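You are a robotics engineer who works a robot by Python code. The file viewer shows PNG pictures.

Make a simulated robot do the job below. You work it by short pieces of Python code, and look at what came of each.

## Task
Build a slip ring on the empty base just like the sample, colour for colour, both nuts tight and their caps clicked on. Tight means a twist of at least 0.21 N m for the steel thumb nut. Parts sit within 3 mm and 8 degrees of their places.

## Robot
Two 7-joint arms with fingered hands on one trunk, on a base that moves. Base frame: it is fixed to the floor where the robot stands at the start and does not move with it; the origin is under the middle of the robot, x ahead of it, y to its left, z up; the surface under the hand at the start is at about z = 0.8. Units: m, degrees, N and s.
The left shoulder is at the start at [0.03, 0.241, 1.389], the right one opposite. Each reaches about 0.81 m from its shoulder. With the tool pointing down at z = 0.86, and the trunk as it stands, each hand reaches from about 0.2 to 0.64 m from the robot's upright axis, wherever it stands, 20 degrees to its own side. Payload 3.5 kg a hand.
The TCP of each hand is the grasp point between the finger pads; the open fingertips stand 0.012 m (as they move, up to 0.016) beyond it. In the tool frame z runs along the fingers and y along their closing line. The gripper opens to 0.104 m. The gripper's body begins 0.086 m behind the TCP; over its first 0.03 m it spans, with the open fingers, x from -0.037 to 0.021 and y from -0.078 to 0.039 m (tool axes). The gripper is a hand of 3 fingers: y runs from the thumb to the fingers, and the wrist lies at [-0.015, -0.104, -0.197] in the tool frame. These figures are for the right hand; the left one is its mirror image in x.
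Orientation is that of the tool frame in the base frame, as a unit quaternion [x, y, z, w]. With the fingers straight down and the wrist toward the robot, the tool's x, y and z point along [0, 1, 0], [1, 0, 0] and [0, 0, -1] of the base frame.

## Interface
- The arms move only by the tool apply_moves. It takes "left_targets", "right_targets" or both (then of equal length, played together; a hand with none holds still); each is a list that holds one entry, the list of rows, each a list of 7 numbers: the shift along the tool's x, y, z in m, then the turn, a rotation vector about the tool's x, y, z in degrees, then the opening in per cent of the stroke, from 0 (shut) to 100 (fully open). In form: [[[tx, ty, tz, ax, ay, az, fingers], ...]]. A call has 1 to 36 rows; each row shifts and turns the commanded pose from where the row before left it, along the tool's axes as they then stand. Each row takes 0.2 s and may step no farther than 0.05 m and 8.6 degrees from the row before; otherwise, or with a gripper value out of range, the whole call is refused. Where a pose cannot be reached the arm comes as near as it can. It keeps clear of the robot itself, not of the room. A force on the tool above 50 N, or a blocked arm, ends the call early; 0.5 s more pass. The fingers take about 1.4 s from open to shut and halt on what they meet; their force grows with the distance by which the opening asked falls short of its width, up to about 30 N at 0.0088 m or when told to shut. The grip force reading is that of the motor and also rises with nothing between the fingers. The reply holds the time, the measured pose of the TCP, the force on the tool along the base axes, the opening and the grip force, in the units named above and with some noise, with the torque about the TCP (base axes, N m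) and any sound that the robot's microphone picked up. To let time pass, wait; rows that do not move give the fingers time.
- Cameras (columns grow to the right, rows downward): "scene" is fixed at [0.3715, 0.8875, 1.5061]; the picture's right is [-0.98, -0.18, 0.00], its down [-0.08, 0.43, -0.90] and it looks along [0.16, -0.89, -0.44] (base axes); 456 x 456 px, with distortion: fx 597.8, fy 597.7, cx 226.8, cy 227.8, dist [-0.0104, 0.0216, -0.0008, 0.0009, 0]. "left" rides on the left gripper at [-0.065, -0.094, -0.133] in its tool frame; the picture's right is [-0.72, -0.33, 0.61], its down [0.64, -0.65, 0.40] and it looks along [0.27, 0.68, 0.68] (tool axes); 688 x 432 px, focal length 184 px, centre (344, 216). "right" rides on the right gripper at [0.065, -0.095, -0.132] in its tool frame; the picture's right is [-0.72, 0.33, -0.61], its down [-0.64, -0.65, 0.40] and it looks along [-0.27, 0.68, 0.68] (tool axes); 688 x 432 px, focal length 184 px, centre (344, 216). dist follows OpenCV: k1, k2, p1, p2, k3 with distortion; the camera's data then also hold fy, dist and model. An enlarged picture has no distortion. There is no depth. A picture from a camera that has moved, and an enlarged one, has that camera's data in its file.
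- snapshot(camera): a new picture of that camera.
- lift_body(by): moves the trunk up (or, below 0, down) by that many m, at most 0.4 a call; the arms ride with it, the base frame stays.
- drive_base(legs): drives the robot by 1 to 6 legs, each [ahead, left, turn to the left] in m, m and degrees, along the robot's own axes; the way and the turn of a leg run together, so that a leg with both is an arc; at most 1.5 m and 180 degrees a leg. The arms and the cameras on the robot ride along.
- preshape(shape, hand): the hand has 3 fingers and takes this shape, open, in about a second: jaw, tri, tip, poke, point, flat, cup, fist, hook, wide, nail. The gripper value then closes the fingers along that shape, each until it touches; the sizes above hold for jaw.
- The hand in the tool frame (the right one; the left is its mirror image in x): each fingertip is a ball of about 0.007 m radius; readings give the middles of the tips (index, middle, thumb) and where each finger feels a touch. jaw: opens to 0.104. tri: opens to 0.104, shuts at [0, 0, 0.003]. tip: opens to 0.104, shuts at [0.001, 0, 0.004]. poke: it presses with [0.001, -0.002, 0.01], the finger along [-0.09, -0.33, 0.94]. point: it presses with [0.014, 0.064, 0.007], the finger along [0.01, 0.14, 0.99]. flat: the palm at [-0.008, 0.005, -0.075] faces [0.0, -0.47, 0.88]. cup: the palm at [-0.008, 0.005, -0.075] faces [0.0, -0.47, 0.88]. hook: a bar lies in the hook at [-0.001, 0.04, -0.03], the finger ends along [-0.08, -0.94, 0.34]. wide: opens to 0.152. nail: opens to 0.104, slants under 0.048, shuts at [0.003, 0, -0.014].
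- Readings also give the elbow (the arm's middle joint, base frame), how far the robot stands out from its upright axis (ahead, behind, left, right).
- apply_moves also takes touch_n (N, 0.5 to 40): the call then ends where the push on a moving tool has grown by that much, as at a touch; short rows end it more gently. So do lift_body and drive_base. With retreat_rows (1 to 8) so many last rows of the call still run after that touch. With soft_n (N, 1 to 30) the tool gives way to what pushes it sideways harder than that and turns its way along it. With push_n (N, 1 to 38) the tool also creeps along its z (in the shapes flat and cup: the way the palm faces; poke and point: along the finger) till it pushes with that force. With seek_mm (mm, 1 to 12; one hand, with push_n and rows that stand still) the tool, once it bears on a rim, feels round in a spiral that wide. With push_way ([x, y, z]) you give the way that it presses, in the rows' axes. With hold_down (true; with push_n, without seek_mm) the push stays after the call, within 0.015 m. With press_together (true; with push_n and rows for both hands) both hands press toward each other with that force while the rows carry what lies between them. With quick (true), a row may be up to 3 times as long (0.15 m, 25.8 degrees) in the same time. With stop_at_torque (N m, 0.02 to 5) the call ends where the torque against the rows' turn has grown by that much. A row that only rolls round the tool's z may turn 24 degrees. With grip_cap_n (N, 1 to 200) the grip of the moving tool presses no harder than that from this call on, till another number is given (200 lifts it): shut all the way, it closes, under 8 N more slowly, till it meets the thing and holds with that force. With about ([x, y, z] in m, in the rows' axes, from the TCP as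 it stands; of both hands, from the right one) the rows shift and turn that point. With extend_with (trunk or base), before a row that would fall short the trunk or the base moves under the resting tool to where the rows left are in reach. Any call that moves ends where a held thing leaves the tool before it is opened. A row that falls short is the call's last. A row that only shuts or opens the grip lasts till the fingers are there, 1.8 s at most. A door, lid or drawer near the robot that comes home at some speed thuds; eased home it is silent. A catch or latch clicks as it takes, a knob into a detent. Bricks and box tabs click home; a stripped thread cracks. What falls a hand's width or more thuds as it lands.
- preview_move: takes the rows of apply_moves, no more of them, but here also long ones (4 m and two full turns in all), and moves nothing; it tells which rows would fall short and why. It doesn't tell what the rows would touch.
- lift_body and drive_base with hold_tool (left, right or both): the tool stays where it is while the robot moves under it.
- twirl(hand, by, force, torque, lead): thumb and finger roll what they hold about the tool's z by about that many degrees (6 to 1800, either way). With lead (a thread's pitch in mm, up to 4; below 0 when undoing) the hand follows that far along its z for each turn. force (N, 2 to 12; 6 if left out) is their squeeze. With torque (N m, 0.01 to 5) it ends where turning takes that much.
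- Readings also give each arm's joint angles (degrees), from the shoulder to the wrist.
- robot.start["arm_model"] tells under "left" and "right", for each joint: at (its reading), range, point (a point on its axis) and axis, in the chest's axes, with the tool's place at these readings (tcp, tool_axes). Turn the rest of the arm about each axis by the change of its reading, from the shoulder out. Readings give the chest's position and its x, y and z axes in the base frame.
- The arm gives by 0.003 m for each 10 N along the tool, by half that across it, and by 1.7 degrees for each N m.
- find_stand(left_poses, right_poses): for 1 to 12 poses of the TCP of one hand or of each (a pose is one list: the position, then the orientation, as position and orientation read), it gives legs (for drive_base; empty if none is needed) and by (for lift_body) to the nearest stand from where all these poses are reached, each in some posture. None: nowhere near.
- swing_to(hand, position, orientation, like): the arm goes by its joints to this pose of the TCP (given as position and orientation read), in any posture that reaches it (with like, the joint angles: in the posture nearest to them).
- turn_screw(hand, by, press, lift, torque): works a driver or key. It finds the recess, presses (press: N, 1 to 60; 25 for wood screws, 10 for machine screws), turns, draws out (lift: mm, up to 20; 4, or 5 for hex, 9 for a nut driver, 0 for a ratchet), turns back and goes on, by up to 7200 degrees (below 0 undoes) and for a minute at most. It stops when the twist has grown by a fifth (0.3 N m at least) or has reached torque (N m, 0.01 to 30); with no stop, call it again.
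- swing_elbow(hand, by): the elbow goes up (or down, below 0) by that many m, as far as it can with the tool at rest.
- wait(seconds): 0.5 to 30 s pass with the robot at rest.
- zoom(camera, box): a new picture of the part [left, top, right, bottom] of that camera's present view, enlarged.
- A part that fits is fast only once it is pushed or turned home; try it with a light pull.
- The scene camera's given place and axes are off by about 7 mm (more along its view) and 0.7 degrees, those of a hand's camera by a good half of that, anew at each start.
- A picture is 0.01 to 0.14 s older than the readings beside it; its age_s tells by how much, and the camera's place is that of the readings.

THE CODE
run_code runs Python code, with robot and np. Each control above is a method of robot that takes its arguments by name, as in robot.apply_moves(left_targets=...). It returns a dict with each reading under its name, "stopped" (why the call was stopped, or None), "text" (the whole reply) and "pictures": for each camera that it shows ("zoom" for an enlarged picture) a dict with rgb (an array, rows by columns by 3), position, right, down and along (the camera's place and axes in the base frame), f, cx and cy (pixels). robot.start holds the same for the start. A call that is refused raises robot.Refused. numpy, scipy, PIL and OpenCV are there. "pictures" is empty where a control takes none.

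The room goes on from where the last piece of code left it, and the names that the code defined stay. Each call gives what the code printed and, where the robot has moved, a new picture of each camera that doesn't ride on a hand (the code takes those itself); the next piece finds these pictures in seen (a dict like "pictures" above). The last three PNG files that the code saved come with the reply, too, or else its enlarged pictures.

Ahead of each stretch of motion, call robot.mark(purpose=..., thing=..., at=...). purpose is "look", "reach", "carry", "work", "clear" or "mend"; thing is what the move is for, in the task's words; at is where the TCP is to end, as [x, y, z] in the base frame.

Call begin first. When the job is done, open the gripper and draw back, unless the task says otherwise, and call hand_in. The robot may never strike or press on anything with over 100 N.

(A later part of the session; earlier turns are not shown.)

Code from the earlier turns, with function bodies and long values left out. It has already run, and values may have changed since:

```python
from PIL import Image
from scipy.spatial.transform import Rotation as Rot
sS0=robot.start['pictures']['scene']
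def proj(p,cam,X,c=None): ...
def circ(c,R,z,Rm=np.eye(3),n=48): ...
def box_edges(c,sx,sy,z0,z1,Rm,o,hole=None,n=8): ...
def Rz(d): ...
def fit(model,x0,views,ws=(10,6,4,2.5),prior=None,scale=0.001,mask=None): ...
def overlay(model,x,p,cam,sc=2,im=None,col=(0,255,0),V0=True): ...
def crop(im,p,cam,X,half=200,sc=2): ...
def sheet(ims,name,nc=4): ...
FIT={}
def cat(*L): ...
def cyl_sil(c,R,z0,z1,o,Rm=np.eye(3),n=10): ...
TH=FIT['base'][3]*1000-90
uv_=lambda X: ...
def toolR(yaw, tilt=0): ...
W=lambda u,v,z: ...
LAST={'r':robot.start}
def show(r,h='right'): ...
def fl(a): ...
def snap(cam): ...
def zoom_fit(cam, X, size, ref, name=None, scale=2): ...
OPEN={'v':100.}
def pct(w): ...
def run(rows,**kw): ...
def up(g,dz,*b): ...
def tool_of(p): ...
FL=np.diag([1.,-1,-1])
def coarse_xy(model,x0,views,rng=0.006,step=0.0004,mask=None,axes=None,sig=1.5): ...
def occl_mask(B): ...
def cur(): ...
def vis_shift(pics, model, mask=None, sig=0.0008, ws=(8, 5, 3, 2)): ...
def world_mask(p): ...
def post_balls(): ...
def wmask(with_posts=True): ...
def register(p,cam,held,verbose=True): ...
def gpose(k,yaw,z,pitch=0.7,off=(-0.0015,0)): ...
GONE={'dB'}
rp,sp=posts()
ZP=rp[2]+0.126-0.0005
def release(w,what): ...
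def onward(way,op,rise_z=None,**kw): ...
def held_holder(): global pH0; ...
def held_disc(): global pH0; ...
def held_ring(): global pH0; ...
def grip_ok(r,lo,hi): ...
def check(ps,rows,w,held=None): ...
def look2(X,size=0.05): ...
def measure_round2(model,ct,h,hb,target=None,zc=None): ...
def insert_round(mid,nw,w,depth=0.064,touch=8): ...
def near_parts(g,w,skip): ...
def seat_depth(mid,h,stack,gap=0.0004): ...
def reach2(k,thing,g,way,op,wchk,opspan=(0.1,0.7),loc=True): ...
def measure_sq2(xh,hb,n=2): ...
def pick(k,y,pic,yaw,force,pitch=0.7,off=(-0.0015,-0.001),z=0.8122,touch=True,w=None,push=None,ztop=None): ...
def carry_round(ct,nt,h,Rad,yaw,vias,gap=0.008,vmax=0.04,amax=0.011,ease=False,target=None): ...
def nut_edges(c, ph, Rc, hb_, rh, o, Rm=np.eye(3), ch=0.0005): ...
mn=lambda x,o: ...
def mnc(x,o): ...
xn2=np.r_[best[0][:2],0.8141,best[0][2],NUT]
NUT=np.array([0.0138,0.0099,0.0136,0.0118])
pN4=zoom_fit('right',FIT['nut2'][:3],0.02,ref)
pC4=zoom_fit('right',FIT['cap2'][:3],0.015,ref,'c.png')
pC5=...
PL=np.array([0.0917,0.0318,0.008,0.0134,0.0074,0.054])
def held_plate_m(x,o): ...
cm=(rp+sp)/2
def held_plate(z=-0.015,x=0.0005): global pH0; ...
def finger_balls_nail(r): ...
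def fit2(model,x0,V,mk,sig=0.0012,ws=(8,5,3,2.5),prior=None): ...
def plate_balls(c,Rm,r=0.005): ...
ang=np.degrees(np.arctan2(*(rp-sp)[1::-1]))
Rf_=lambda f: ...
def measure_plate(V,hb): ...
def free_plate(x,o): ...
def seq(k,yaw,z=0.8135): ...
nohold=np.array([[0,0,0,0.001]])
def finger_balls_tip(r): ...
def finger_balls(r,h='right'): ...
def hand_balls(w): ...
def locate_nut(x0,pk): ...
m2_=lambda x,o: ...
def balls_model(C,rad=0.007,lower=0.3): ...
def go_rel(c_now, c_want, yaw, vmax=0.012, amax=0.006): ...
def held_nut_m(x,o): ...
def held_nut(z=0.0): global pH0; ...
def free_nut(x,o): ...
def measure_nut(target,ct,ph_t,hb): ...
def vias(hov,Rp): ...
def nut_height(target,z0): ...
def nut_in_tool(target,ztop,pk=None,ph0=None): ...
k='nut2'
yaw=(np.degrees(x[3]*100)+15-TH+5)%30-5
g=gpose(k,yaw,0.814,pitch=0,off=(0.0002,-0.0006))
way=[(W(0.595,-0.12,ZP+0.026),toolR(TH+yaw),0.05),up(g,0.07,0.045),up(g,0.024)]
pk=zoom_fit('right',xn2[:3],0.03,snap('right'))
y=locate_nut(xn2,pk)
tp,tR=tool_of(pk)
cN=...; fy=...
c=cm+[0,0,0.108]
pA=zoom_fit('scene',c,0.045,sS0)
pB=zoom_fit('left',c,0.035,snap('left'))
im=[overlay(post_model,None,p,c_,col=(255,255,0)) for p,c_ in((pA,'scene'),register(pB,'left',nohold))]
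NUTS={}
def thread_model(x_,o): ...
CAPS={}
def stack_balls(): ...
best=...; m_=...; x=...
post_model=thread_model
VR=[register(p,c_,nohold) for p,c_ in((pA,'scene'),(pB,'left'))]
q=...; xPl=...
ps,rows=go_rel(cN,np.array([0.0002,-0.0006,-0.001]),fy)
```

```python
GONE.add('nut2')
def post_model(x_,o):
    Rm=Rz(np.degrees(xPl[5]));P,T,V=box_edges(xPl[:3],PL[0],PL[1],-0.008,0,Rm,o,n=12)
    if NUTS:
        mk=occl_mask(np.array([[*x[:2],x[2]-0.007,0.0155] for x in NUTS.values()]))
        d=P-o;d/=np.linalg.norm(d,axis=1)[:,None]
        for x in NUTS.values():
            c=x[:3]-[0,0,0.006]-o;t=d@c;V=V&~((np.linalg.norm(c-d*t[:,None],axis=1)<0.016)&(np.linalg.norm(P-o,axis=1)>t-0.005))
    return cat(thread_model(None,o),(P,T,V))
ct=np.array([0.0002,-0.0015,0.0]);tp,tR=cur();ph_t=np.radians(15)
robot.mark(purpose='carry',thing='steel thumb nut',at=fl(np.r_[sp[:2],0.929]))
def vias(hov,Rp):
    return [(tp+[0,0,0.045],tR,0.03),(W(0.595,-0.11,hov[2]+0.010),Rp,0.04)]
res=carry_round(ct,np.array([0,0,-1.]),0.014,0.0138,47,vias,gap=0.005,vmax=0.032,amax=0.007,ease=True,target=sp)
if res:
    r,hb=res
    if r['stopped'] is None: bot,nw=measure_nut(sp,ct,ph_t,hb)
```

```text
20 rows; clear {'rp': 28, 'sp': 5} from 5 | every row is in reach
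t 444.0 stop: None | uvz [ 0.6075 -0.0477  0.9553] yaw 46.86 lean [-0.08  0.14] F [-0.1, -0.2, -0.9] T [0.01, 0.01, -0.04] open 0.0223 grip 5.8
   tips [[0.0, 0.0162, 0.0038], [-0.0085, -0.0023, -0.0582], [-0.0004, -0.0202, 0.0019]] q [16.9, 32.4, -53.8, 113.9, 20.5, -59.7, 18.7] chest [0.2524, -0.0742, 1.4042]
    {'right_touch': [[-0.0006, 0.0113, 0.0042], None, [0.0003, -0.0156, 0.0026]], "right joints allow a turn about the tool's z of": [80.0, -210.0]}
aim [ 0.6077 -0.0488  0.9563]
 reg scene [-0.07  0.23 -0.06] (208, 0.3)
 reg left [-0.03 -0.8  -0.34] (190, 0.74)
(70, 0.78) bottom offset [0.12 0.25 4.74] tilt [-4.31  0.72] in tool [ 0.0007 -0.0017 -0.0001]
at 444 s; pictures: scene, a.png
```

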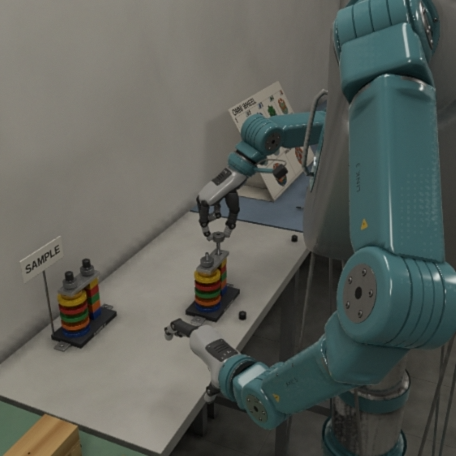

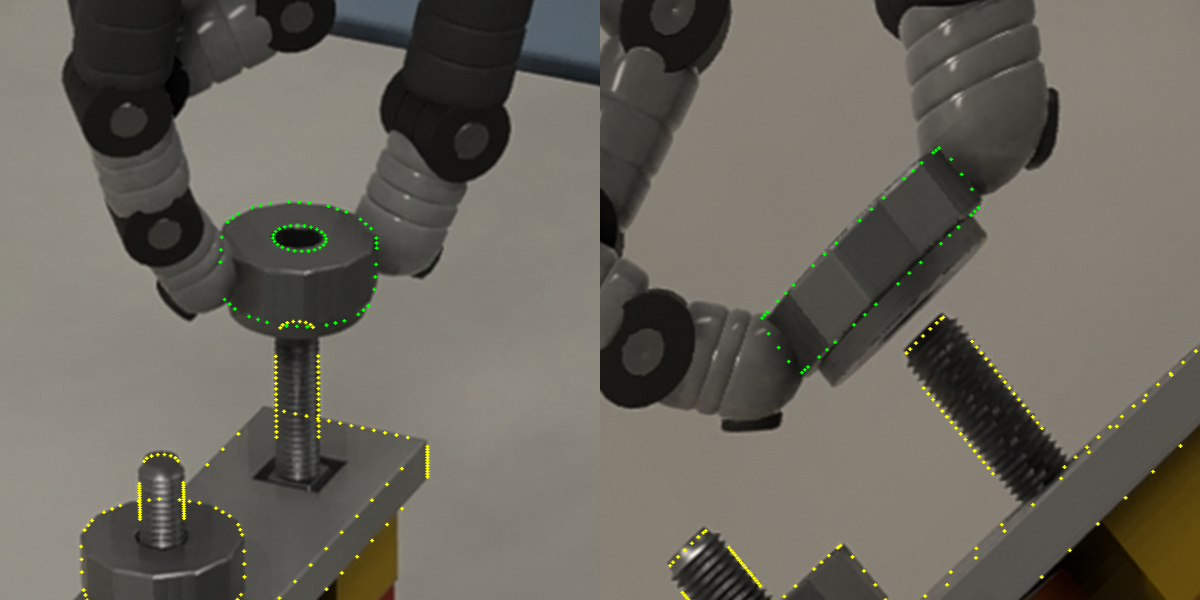

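```python
def free_nut(x,o):
    Rm=Rot.from_rotvec([x[3],x[4],0]).as_matrix();P,T,V=nut_edges(x[:3],x[5],NUT[0],NUT[1],0.0046,o,Rm)
    ax=Rm[:,2];c=x[:3]-ax*0.014;hz=(o-c)@ax;P2,T2,N2=circ(c,0.0119,0,Rm);dd=o-P2;dd/=np.linalg.norm(dd,axis=1)[:,None];f=(dd*N2).sum(1)
    V2=(f>0.45) if hz>0 else (f<-0.1)
    V=V.copy()
    if hz<0: V&=((P-x[:3])@ax>-0.0095)|(((o-P)@(P-x[:3]).T).diagonal()>0)
    return np.vstack([P,P2]),np.vstack([T,T2]),np.r_[V,V2]
def measure_nut(target,ct,ph_t,hb):
    V=look2(np.r_[target[:2],ZP-0.004],0.035);tp,tR=cur()
    d=tR@FL@np.array([np.cos(ph_t),np.sin(ph_t),0]);ph=np.arctan2(d[1],d[0])
    VR=[register(p,c,hb) for p,c in V];mk=wmask(False);out=[]
    x0=coarse_xy(free_nut,np.r_[tp+tR@ct,0,0,ph],VR,rng=0.003,step=0.0005,mask=mk,axes=np.eye(3))
    for a,b in((0,0),(.03,0),(-.03,0),(0,.03),(0,-.03)):
        x,q=fit(free_nut,x0+[0,0,0,a,b,0],VR,ws=(7,5,3,2.5),mask=mk,prior=lambda x:x[3:5]/0.03);out.append((q[1]/q[0],x,q))
        nw=Rot.from_rotvec([x[3],x[4],0]).as_matrix()[:,2];print('  ',q,(uv_(x[:3]-nw*0.014-np.r_[target[:2],ZP])*1000).round(2),np.degrees(uv_(nw)[:2]).round(1))
    _,x,q=min(out,key=lambda t:t[0])
    sheet([crop(overlay(free_nut,x,p,c,im=overlay(post_model,None,p,c,col=(255,255,0))),p,c,x[:3]-[0,0,0.012],300) for p,c in VR],'a.png',2)
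    nw=Rot.from_rotvec([x[3],x[4],0]).as_matrix()[:,2];bot=x[:3]-nw*0.014
    print(q,'bottom offset',(uv_(bot-np.r_[target[:2],ZP])*1000).round(2),'tilt',np.degrees(uv_(nw)[:2]).round(2),'in tool',tR.T@(x[:3]-tp));return bot,nw
bot,nw=measure_nut(sp,ct,ph_t,hb)
```

```text
reg scene [-0.1   0.3  -0.03] (210, 0.3)
 reg left [-0.03 -0.79 -0.35] (188, 0.66)
   (95, 0.29) [ 0.02 -0.49  4.13] [-0.4 -0.5]
   (95, 0.31) [ 0.05 -0.53  4.12] [-0.5 -0.5]
   (95, 0.3) [ 0.05 -0.53  4.11] [-0.5 -0.5]
   (95, 0.31) [ 0.05 -0.53  4.12] [-0.5 -0.5]
   (95, 0.32) [ 0.06 -0.54  4.11] [-0.5 -0.4]
(95, 0.29) bottom offset [ 0.02 -0.49  4.13] tilt [-0.36 -0.53] in tool [-0.0007 -0.0019  0.    ]
at 444 s; pictures: a.png
```

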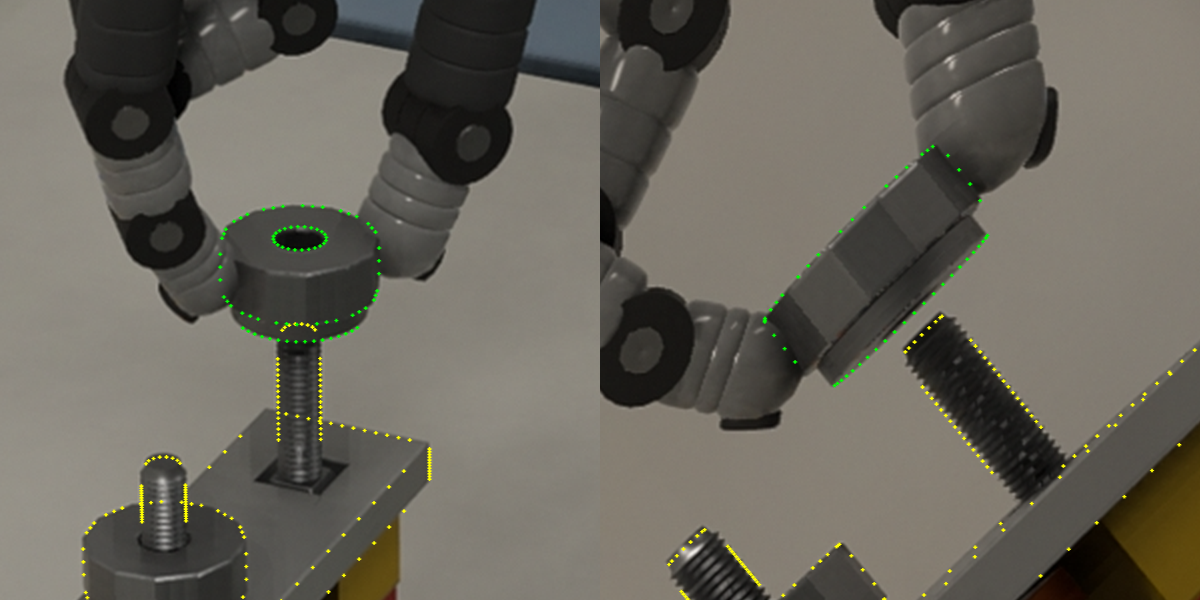

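```python
tp,tR=cur();d0=tR.T@np.r_[sp[:2]-bot[:2],0];o=OPEN['v']
rows=[[d0[0],d0[1],0.0015,0,0,0,o]]+[[0,0,0.0015,0,0,0,o]]*4+[[0,0,0.003,0,0,0,o]]*5+[[0,0,0.0013,0,0,0,o]]*6
z0=tp[2];r=run(rows,touch_n=2.4);print('went down',z0-cur()[0][2])
xz=nut_height(sp,cur()[0][2])
```

```text
t 447.4 stop: stopped in row 15 (right hand): the force on the tool changed by as much as was asked; the commanded pose now lies on the row's line, as far along as the tool got | uvz [ 0.607  -0.0479  0.9291] yaw 46.86 lean [0.06 0.22] F [0.8, 0.8, -1.6] T [0.02, -0.02, 0.01] open 0.0222 grip 6.1
   tips [[0.0, 0.0162, 0.0038], [-0.0085, -0.0023, -0.0582], [-0.0004, -0.0202, 0.0019]] q [15.5, 31.5, -54.6, 109.3, 19.1, -55.2, 17.8] chest [0.2525, -0.0742, 1.4042]
    {'right_touch': [[0.0002, 0.0122, 0.0038], None, [0.0002, -0.0139, 0.0027]], "right joints allow a turn about the tool's z of": [70.0, -210.0], 'stopped in row 15 (right hand)': "the force on the tool changed by as much as was asked; the commanded pose now lies on the row's line, as far along as the tool got"}
went down 0.026745337375326028
nut top 0.92974 above plate 20.06 phase 14.4 (69, 0.31) in tool [-0.0006 -0.0012 -0.001 ]
at 447 s; pictures: scene, a.png
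```

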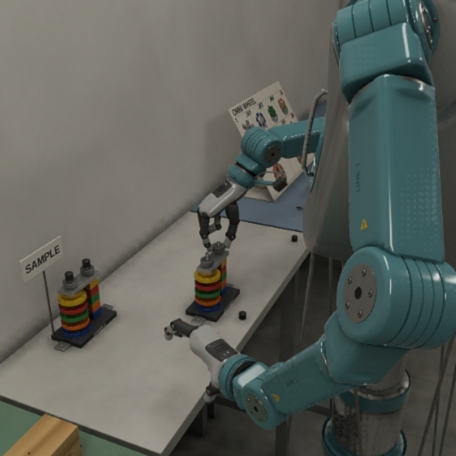

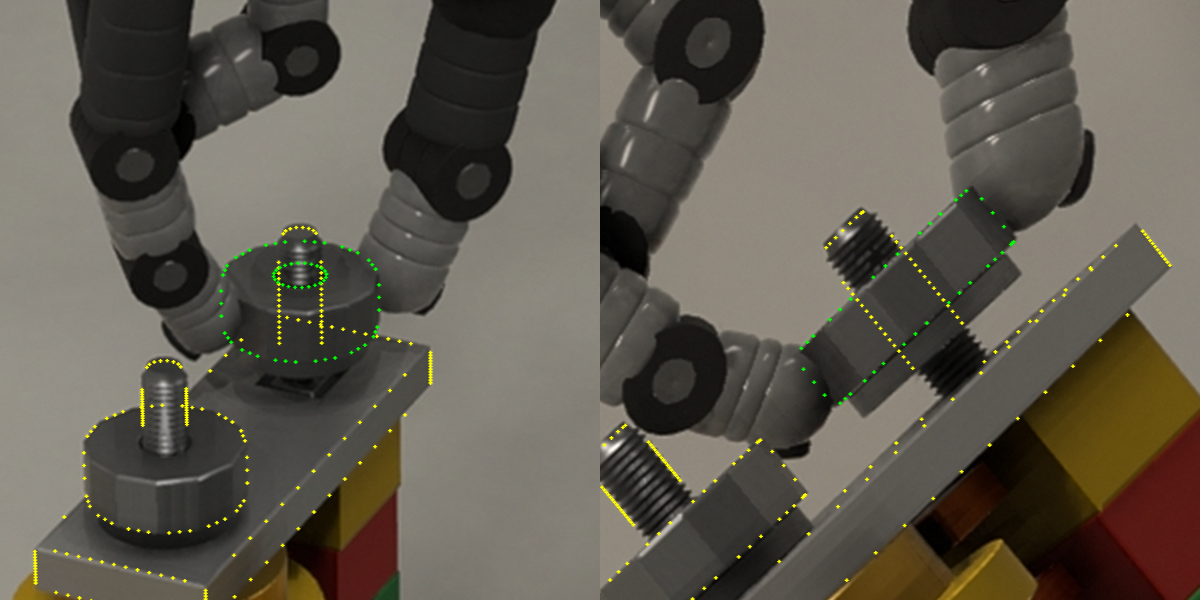

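```python
robot.mark(purpose='work',thing='steel thumb nut',at=fl(np.r_[sp[:2],0.9235]))
r=robot.twirl(hand='right',by=1160,force=6,lead=1.25);show(r);print(r['text'].split('chest axes')[1])
xz=nut_height(sp,0.926)
```

```text
t 506.7 stop: None | uvz [ 0.6072 -0.0474  0.9261] yaw 47.02 lean [ 0.22 -0.06] F [0.5, 0.1, -0.2] T [0.01, 0.01, 0.0] open 0.0297 grip 0.1
   tips [[0.0082, 0.0199, 0.0038], [-0.0083, -0.0031, -0.052], [-0.0079, -0.023, 0.0037]] q [15.4, 31.1, -54.8, 108.7, 18.3, -55.0, 17.8] chest [0.2523, -0.0741, 1.4042]
    {'fingers rolled': 1157.0, 'strokes': 30}
: [[0.9866, -0.1615, -0.0233], [0.1616, 0.9869, 0.0], [0.023, -0.0038, 0.9997]]
fingers rolled: 1157.0
strokes: 30
nut top 0.92508 above plate 15.4 phase 14.6 (86, 0.3) in tool [-0.0006 -0.0013  0.001 ]
at 507 s; pictures: scene, a.png
```

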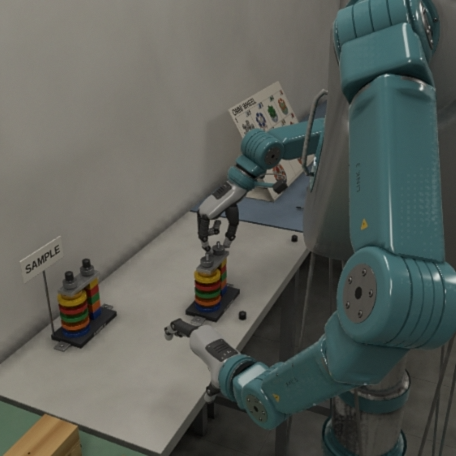

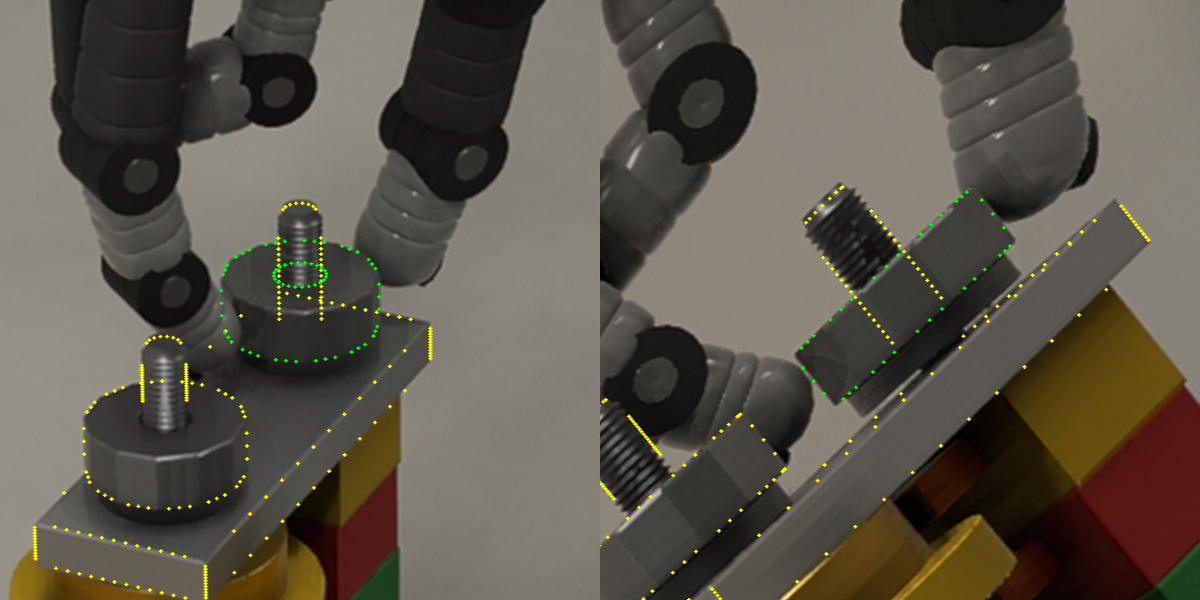

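```python
r=robot.twirl(hand='right',by=440,force=6,lead=2.3);show(r);print(r['text'].split('chest axes')[1])
xz=nut_height(sp,0.9238);cN,fy=nut_in_tool(sp,0.9236)
zoom_fit('left',np.r_[sp[:2],0.92],0.03,snap('left'),'b.png');
```

```text
t 557.0 stop: None | uvz [ 0.6042 -0.0518  0.9226] yaw 51.94 lean [-0.38  0.43] F [-0.2, -0.6, 0.1] T [0.0, -0.02, 0.0] open 0.0279 grip 0.1
   tips [[0.0001, 0.0236, 0.0037], [-0.0098, -0.0045, -0.048], [0.0001, -0.0229, 0.0031]] q [14.3, 31.4, -52.1, 107.6, 24.9, -53.1, 8.3] chest [0.2524, -0.0741, 1.4042]
    {'left_mean force': [0.0, -0.03, 0.11], 'right_mean force': [0.0, 0.44, 0.03], 'fingers rolled': 440.0, 'strokes': 12}
: [[0.9866, -0.1615, -0.0233], [0.1616, 0.9869, 0.0], [0.023, -0.0038, 0.9997]]
fingers rolled: 440.0
strokes: 12
nut top 0.9243 above plate 14.62 phase 18.9 (89, 0.61) in tool [-0.0003  0.003  -0.0013]
nut in tool [ 0.0034 -0.002  -0.0074] flat yaw 23.7 (31, 0.34) [ 0.6008 -0.0516  0.9308]
at 557 s; pictures: scene, a.png, b.png
```

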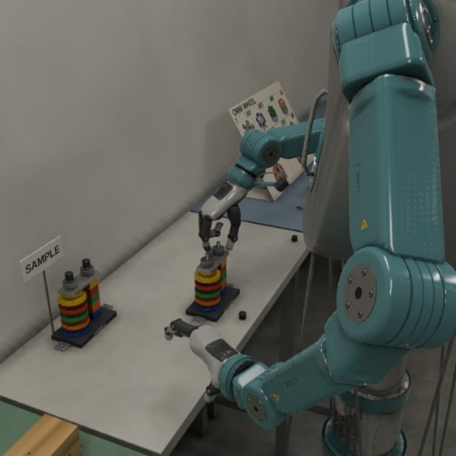

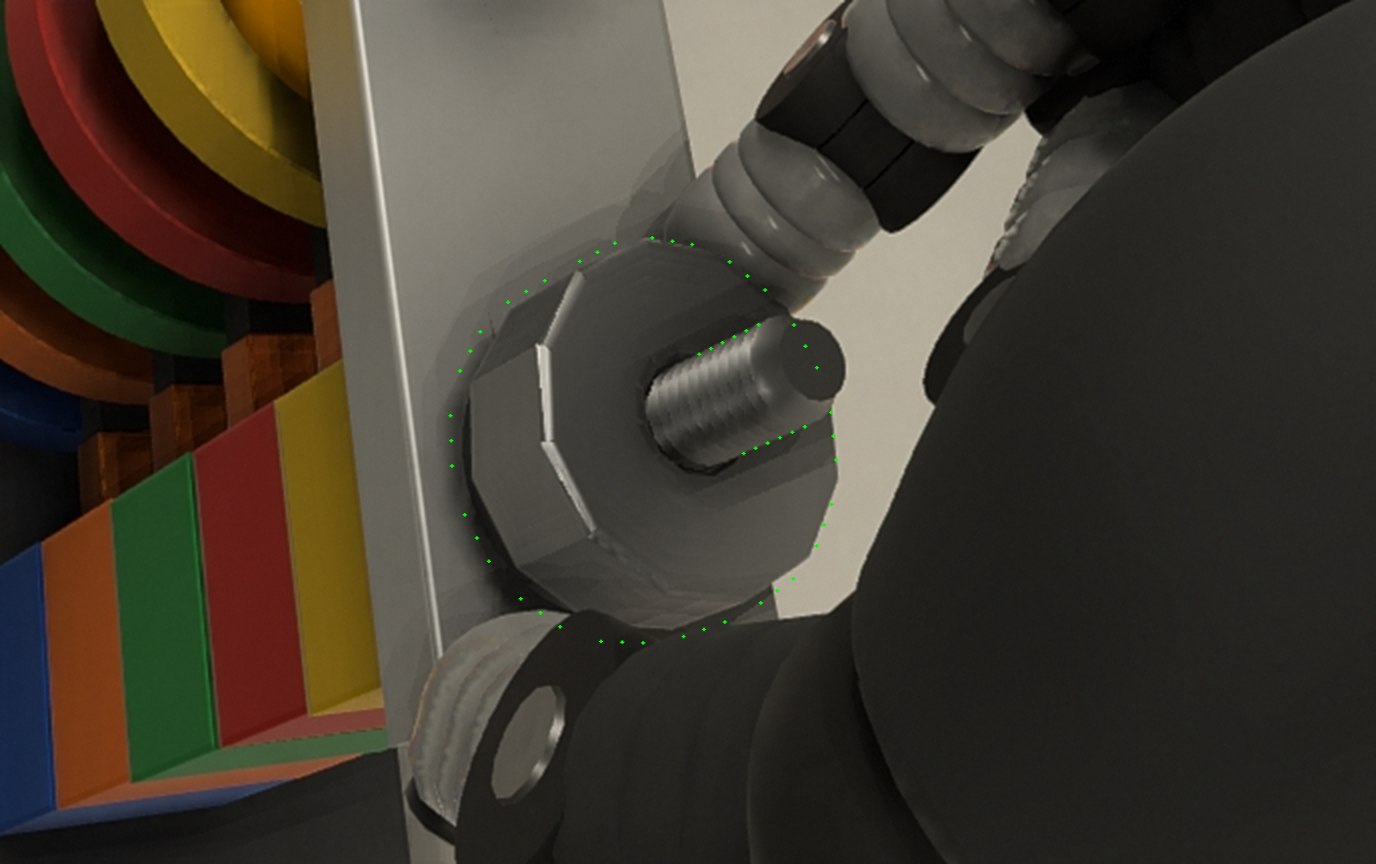

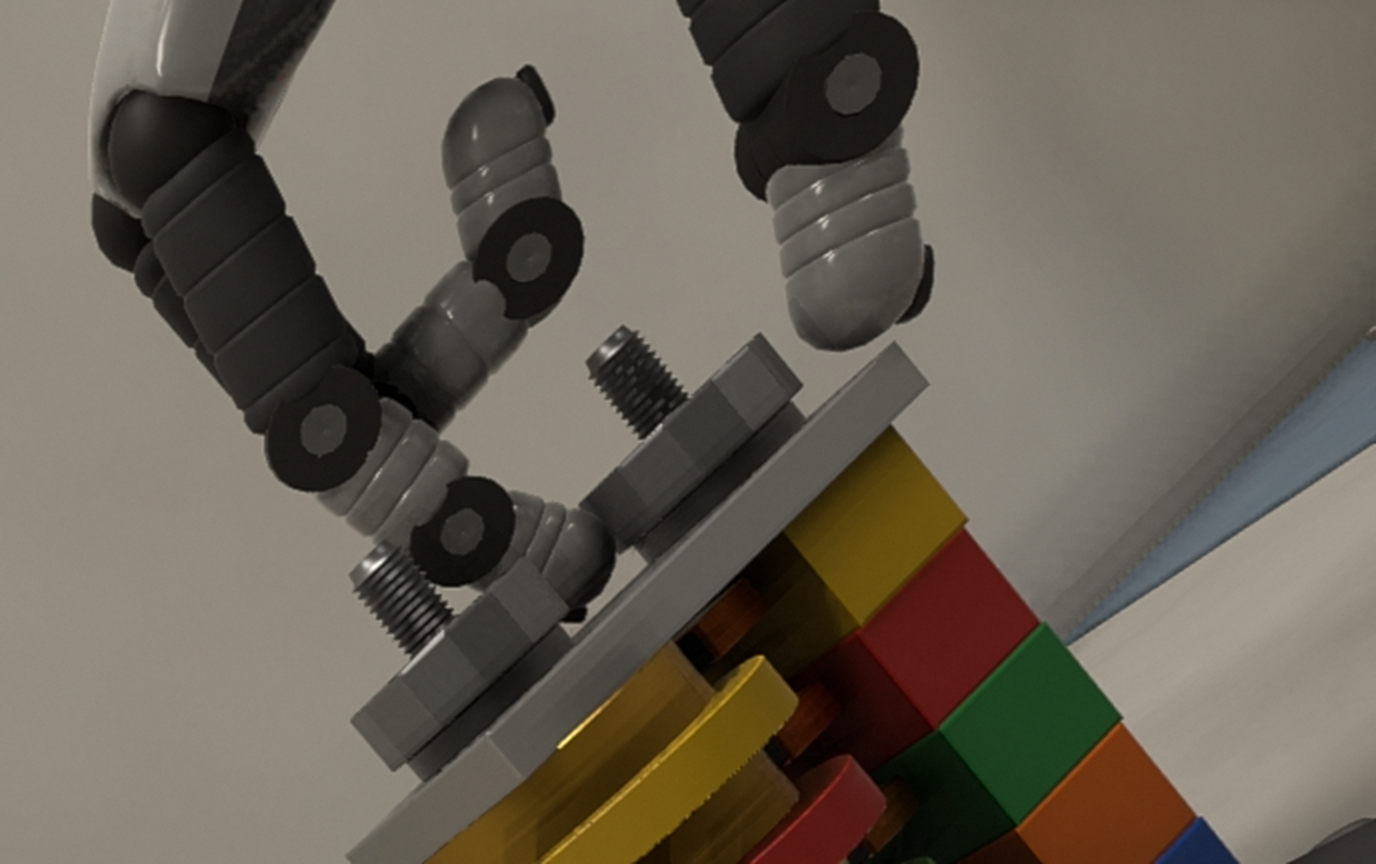

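```python
pk=zoom_fit('right',np.r_[sp[:2],0.9236],0.03,snap('right'));tp,tR=tool_of(pk)
B=finger_balls(LAST['r']);B[:,:3]=tp+B[:,:3]@tR.T
def m_(x,o):
    c=x[:3];P,T,V=nut_edges(c,x[3]*100,NUT[0],NUT[1],0,o)
    V=V&occl_mask(np.vstack([B,[[*c[:2],z,0.0048] for z in np.arange(c[2],c[2]+0.014,0.002)]]))(P,None,o) if False else V
    P2,T2,N2=circ(c+[0,0,0.0139],0.0029,0,n=16)
    return cat((P,T,V),(P2,T2,np.ones(16,bool)))
mk=occl_mask(B);out=[]
for ph in(0,7.5,15,22.5):
    x0=np.r_[cur()[0]+cur()[1]@np.array([-0.0003,0.003,-0.001]),np.radians(ph)/100]
    x=coarse_xy(m_,x0,[(pk,'right')],rng=0.002,mask=mk,step=0.0003)
    x,q=fit(m_,x,[(pk,'right')],ws=(6,4,3),mask=mk,prior=lambda x:np.array([(x[2]-x0[2])/0.0003]));out.append((q[1]/q[0],x));print(tR.T@(x[:3]-tp),(np.degrees(x[3]*100)+15-TH)%30,q)
x=min(out,key=lambda t:t[0])[1];Image.fromarray(overlay(m_,x,pk,'right')).save('a.png')
xz=None
```

```text
[ 0.0002  0.0028 -0.0015] 21.51942478744138 (36, 0.18)
[ 0.0005  0.0024 -0.002 ] 16.188560237953062 (36, 0.46)
[ 0.0002  0.0029 -0.0014] 21.431745873331174 (34, 0.18)
[ 0.0002  0.0029 -0.0014] 21.437672362570396 (34, 0.18)
at 557 s; pictures: a.png
```

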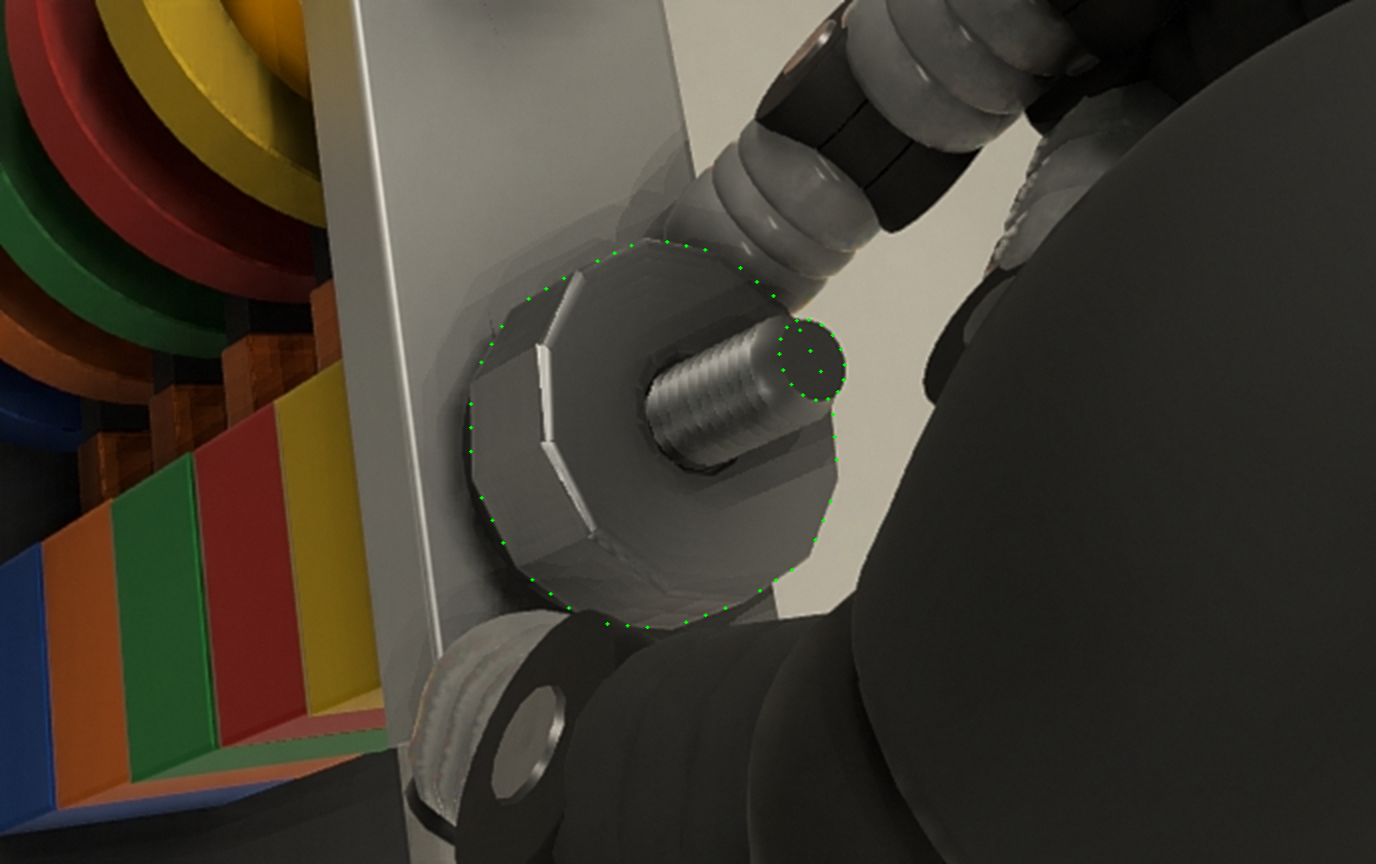

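```python
turn=[[0,0,0,0,0,3,0]]*12+[[0,0,0,0,0,2,0]]*16
print(robot.preview_move(right_targets=[turn])['text'].split('\n')[0])
r=run([[0,0.0029,-0.0003,0,0,0,OPEN['v'] if False else pct(0.028)],[0,0,0,0,0,0,0],[0,0,0,0,0,0,0],[0,0,0,0,0,0,0]],grip_cap_n=200)
if r['right_opening']>0.012 and np.linalg.norm(r['right_mean force'])<6:
    r=run(turn,stop_at_torque=0.31)
    xz=nut_height(sp,0.9238)
    zoom_fit('left',np.r_[sp[:2],0.92],0.03,snap('left'),'b.png');
```

```text
every row is in reach
t 558.7 stop: None | uvz [ 0.6066 -0.05    0.9232] yaw 51.94 lean [-0.38  0.43] F [0.8, -0.6, 0.8] T [-0.01, -0.04, 0.0] open 0.0162 grip 29.8
   tips [[-0.0001, 0.0163, 0.0034], [-0.008, -0.0044, -0.0561], [0.0006, -0.0166, 0.0028]] q [14.6, 31.0, -52.2, 107.1, 24.9, -53.1, 8.2] chest [0.2525, -0.0741, 1.4042]
    {'left_mean force': [-0.09, 0.06, 0.11], 'right_mean force': [0.6, -0.24, 0.26], 'right_touch': [[0.0007, 0.0136, 0.0039], None, [0.0002, -0.0139, 0.0029]], "right joints allow a turn about the tool's z of": [70.0, -200.0]}
t 562.0 stop: stopped in row 11 (right hand): the torque grew by the amount asked; the commanded pose is now the measured one | uvz [ 0.607  -0.0472  0.9224] yaw 21.98 lean [-0.51  0.26] F [0.2, 1.1, 1.0] T [0.08, -0.06, 0.32] open 0.0125 grip 30.4
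   tips [[0.0017, 0.0131, 0.0041], [-0.008, -0.003, -0.0584], [-0.0052, -0.0165, 0.0012]] q [2.7, 18.6, -43.8, 109.8, -4.6, -65.7, 33.5] chest [0.2525, -0.0743, 1.4042]
    {'right_touch': [[0.0006, 0.0125, 0.0039], None, [-0.0049, -0.0129, 0.0013]], "right joints allow a turn about the tool's z of": [40.0, -230.0], 'stopped in row 11 (right hand)': 'the torque grew by the amount asked; the commanded pose is now the measured one'}
nut top 0.92422 above plate 14.55 phase 19.1 (61, 0.33) in tool [-0.0023 -0.0008 -0.0015]
at 562 s; pictures: scene, a.png, b.png
```

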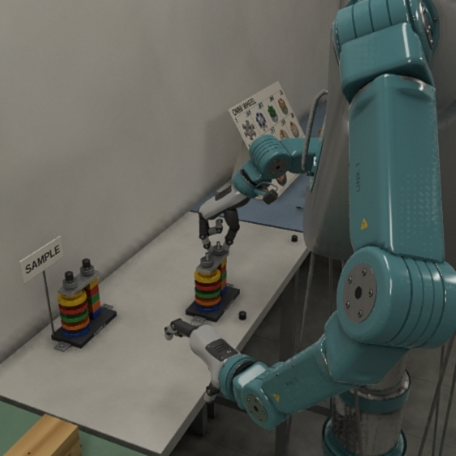

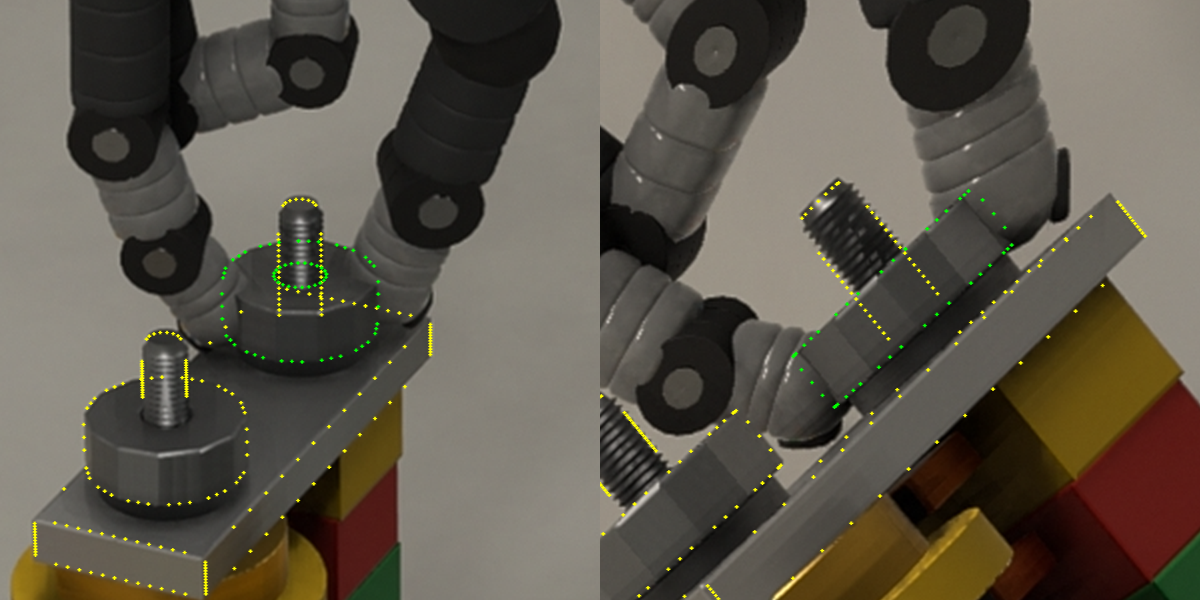

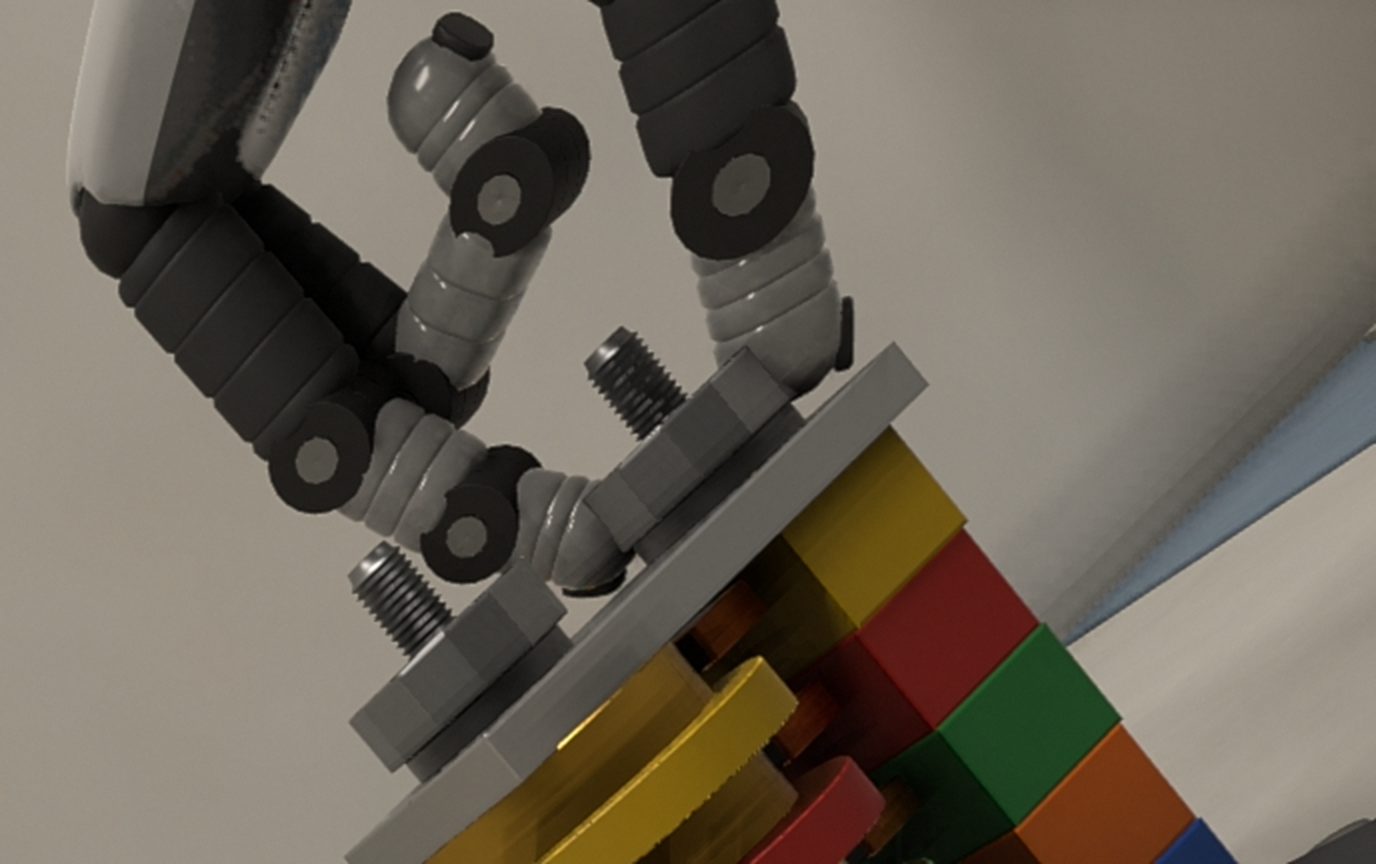

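```python
ref=snap('left');pB=zoom_fit('left',cm+[0,0,0.106],0.02,ref);pA=zoom_fit('scene',cm+[0,0,0.108],0.03,sS0)
def cr(p,c,X,h=130,sc=5):
    u,v=proj(p,c,X[None])[0];im=Image.fromarray(np.asarray(p['rgb']).astype(np.uint8)).crop((int(u-h/2*1.2),int(v-h/2*1.2),int(u+h/2*1.2),int(v+h/2*1.2)))
    a=np.array(im.resize((750,750),Image.LANCZOS)).astype(float);return np.clip((a/255)**0.7*330,0,255).astype(np.uint8)
sheet([cr(pB,'left',np.r_[q_[:2],0.92],150) for q_ in(rp,sp)],'a.png',2)
mk=wmask(False)
for p,c in((pB,'left'),(pA,'scene')):
    sh,q=vis_shift([(p,c)],lambda x_,o:box_edges(xPl[:3],PL[0],PL[1],-0.008,0,Rz(np.degrees(xPl[5])),o,n=14),mask=mk,sig=0.001 if c=='left' else 0.0003)
    p2=dict(p);p2['position']=np.array(p['position'])-sh
    for nm,q_,ph in(('r',rp,NUTS['r'][3]),('s',sp,np.radians(20))):
        m_=lambda x,o:nut_edges(np.r_[q_[:2],0.9238]+x[:3],x[3]*100,NUT[0],NUT[1],0,o)
        x,q=fit(m_,[0,0,0,ph/100],[(p2,c)],ws=(6,4,2.5),mask=mk,prior=lambda x:np.array([x[0],x[1]])/0.0001)
        def t_(x,o):
            P,T,N=circ(q_+x,0.0029,0.126,n=16);return P,T,(((o-P)*N).sum(1)<0)^(o[2]<P[0,2])
        xt,qt=fit(t_,np.zeros(3),[(p2,c)],ws=(5,3,2),prior=lambda x:x[:2]/0.00005)
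        print(c,nm,'nut top over plate',round((0.9238+x[2]-xPl[2])*1000,2),'stud over plate',round((0.8118+0.126+xt[2]-xPl[2])*1000,2),np.degrees(x[3]*100).round(1),q,qt)
```

```text
left r nut top over plate 13.86 stud over plate 28.38 -6.3 (43, 0.32) (10, 0.2)
left s nut top over plate 14.66 stud over plate 28.43 32.0 (22, 0.18) (10, 0.13)
scene r nut top over plate 14.25 stud over plate 28.68 6.0 (43, 0.19) (10, 0.61)
scene s nut top over plate 14.78 stud over plate 28.79 20.4 (22, 0.44) (10, 0.62)
at 562 s; pictures: a.png
```

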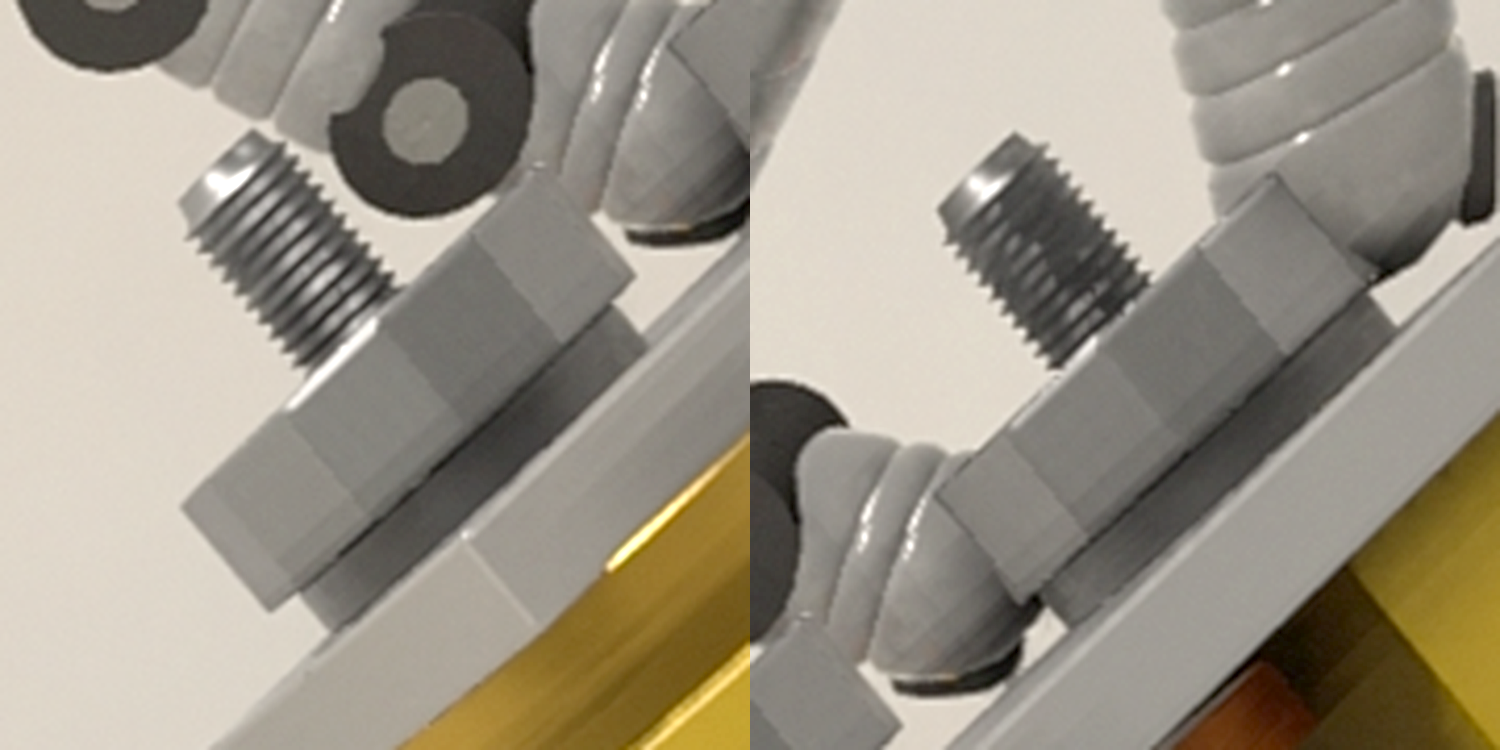

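```python
r=release(0.034,'steel thumb nut')
NUTS['s']=np.r_[sp[:2],0.9241,np.radians(20)];NUTS['r'][2]=0.9236
def cap_edges(c,Rm,o,R=0.0078,h=0.0132,r2=0.0038,h2=0.0152):
    # c: middle of the bottom face
    ax=Rm[:,2];P,T,N=circ(c,R,h,Rm,36);P2,T2,N2=circ(c,R,0,Rm,36)
    def f(P,N): d=o-P;return (d*N).sum(1)/np.linalg.norm(d,axis=1)
    el=np.degrees(np.arcsin((o-c-ax*h)@ax/np.linalg.norm(o-c-ax*h)));hz=(o-c)@ax
    V=(f(P,N)<-0.05) if el>22 else np.zeros(36,bool);V2=(f(P2,N2)>0.08) if hz>0 else (f(P2,N2)<-0.05)
    d=o-c;d=d-ax*(d@ax);D=np.linalg.norm(d);d/=D;n=np.cross(ax,d);E=[(P,T,V),(P2,T2,V2)];ca=R/D;sa=np.sqrt(1-ca*ca)
    for s in(-1,1):
        z=np.linspace(0.001,h-0.0008,12)[:,None];E.append((c+R*(d*ca+s*n*sa)+ax*z,np.tile(ax,(12,1)),np.ones(12,bool)))
    return cat(*E)
mc=lambda x,o:cap_edges(x[:3],np.eye(3),o,x[3],x[4])
x0=np.r_[FIT['cap2'][:2],0.8002,0.0078,0.0132]
ims=[]
for p in(pC4,pC5):
    x=coarse_xy(mc,x0,[(p,'right')],rng=0.004);x,q=fit(mc,x,[(p,'right')],ws=(10,6,3),prior=lambda x:np.array([(x[2]-0.8002)/0.0001]));print(uv_(x[:3]),x[3:],q)
    ims.append(crop(overlay(mc,x,p,'right'),p,'right',x[:3]+[0,0,0.007],250))
xc2=x.copy()
for cam in('left','scene'):
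    p=zoom_fit(cam,FIT['cap1'][:3]-[0,0,0.006],0.015,sS0 if cam=='scene' else snap('left'));x0=np.r_[FIT['cap1'][:2],0.8002,0.0078,0.0132]
    x=coarse_xy(mc,x0,[(p,cam)],rng=0.003);x,q=fit(mc,x,[(p,cam)],ws=(6,4,3),prior=lambda x:np.array([(x[2]-0.8002)/0.0001,(x[4]-0.0132)/0.001]));print(cam,uv_(x[:3]),x[3:],q)
    ims.append(crop(overlay(mc,x,p,cam),p,cam,x[:3]+[0,0,0.007],250))
xc1=x.copy();sheet(ims,'a.png',4)
ps_=zoom_fit('scene',cm+W(0.204,0.184,0.115),0.04,sS0,'b.png')
```

```text
t 563.5 stop: None | uvz [ 0.6067 -0.0473  0.9223] yaw 21.49 lean [-0.41  0.21] F [-1.3, -0.7, 0.7] T [-0.01, -0.01, -0.02] open 0.0344 grip 0.1
   tips [[0.0014, 0.024, 0.0039], [-0.0084, -0.0038, -0.0485], [-0.0013, -0.025, 0.0035]] q [2.6, 18.4, -43.8, 109.8, -5.0, -66.1, 33.8] chest [0.2524, -0.0741, 1.4042]
    {'left_mean force': [0.12, 0.04, 0.2], 'right_mean force': [0.07, 0.12, 0.34], "right joints allow a turn about the tool's z of": [40.0, -230.0]}
[ 0.5444 -0.3775  0.8002] [0.0079 0.0127] (55, 0.17)
[ 0.5445 -0.3779  0.8002] [0.008  0.0126] (55, 0.19)
left [ 0.5284 -0.0001  0.8002] [0.0079 0.0132] (43, 0.07)
scene [0.5287 0.0003 0.8002] [0.0078 0.0128] (60, 0.06)
at 564 s; pictures: scene, a.png, b.png
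```

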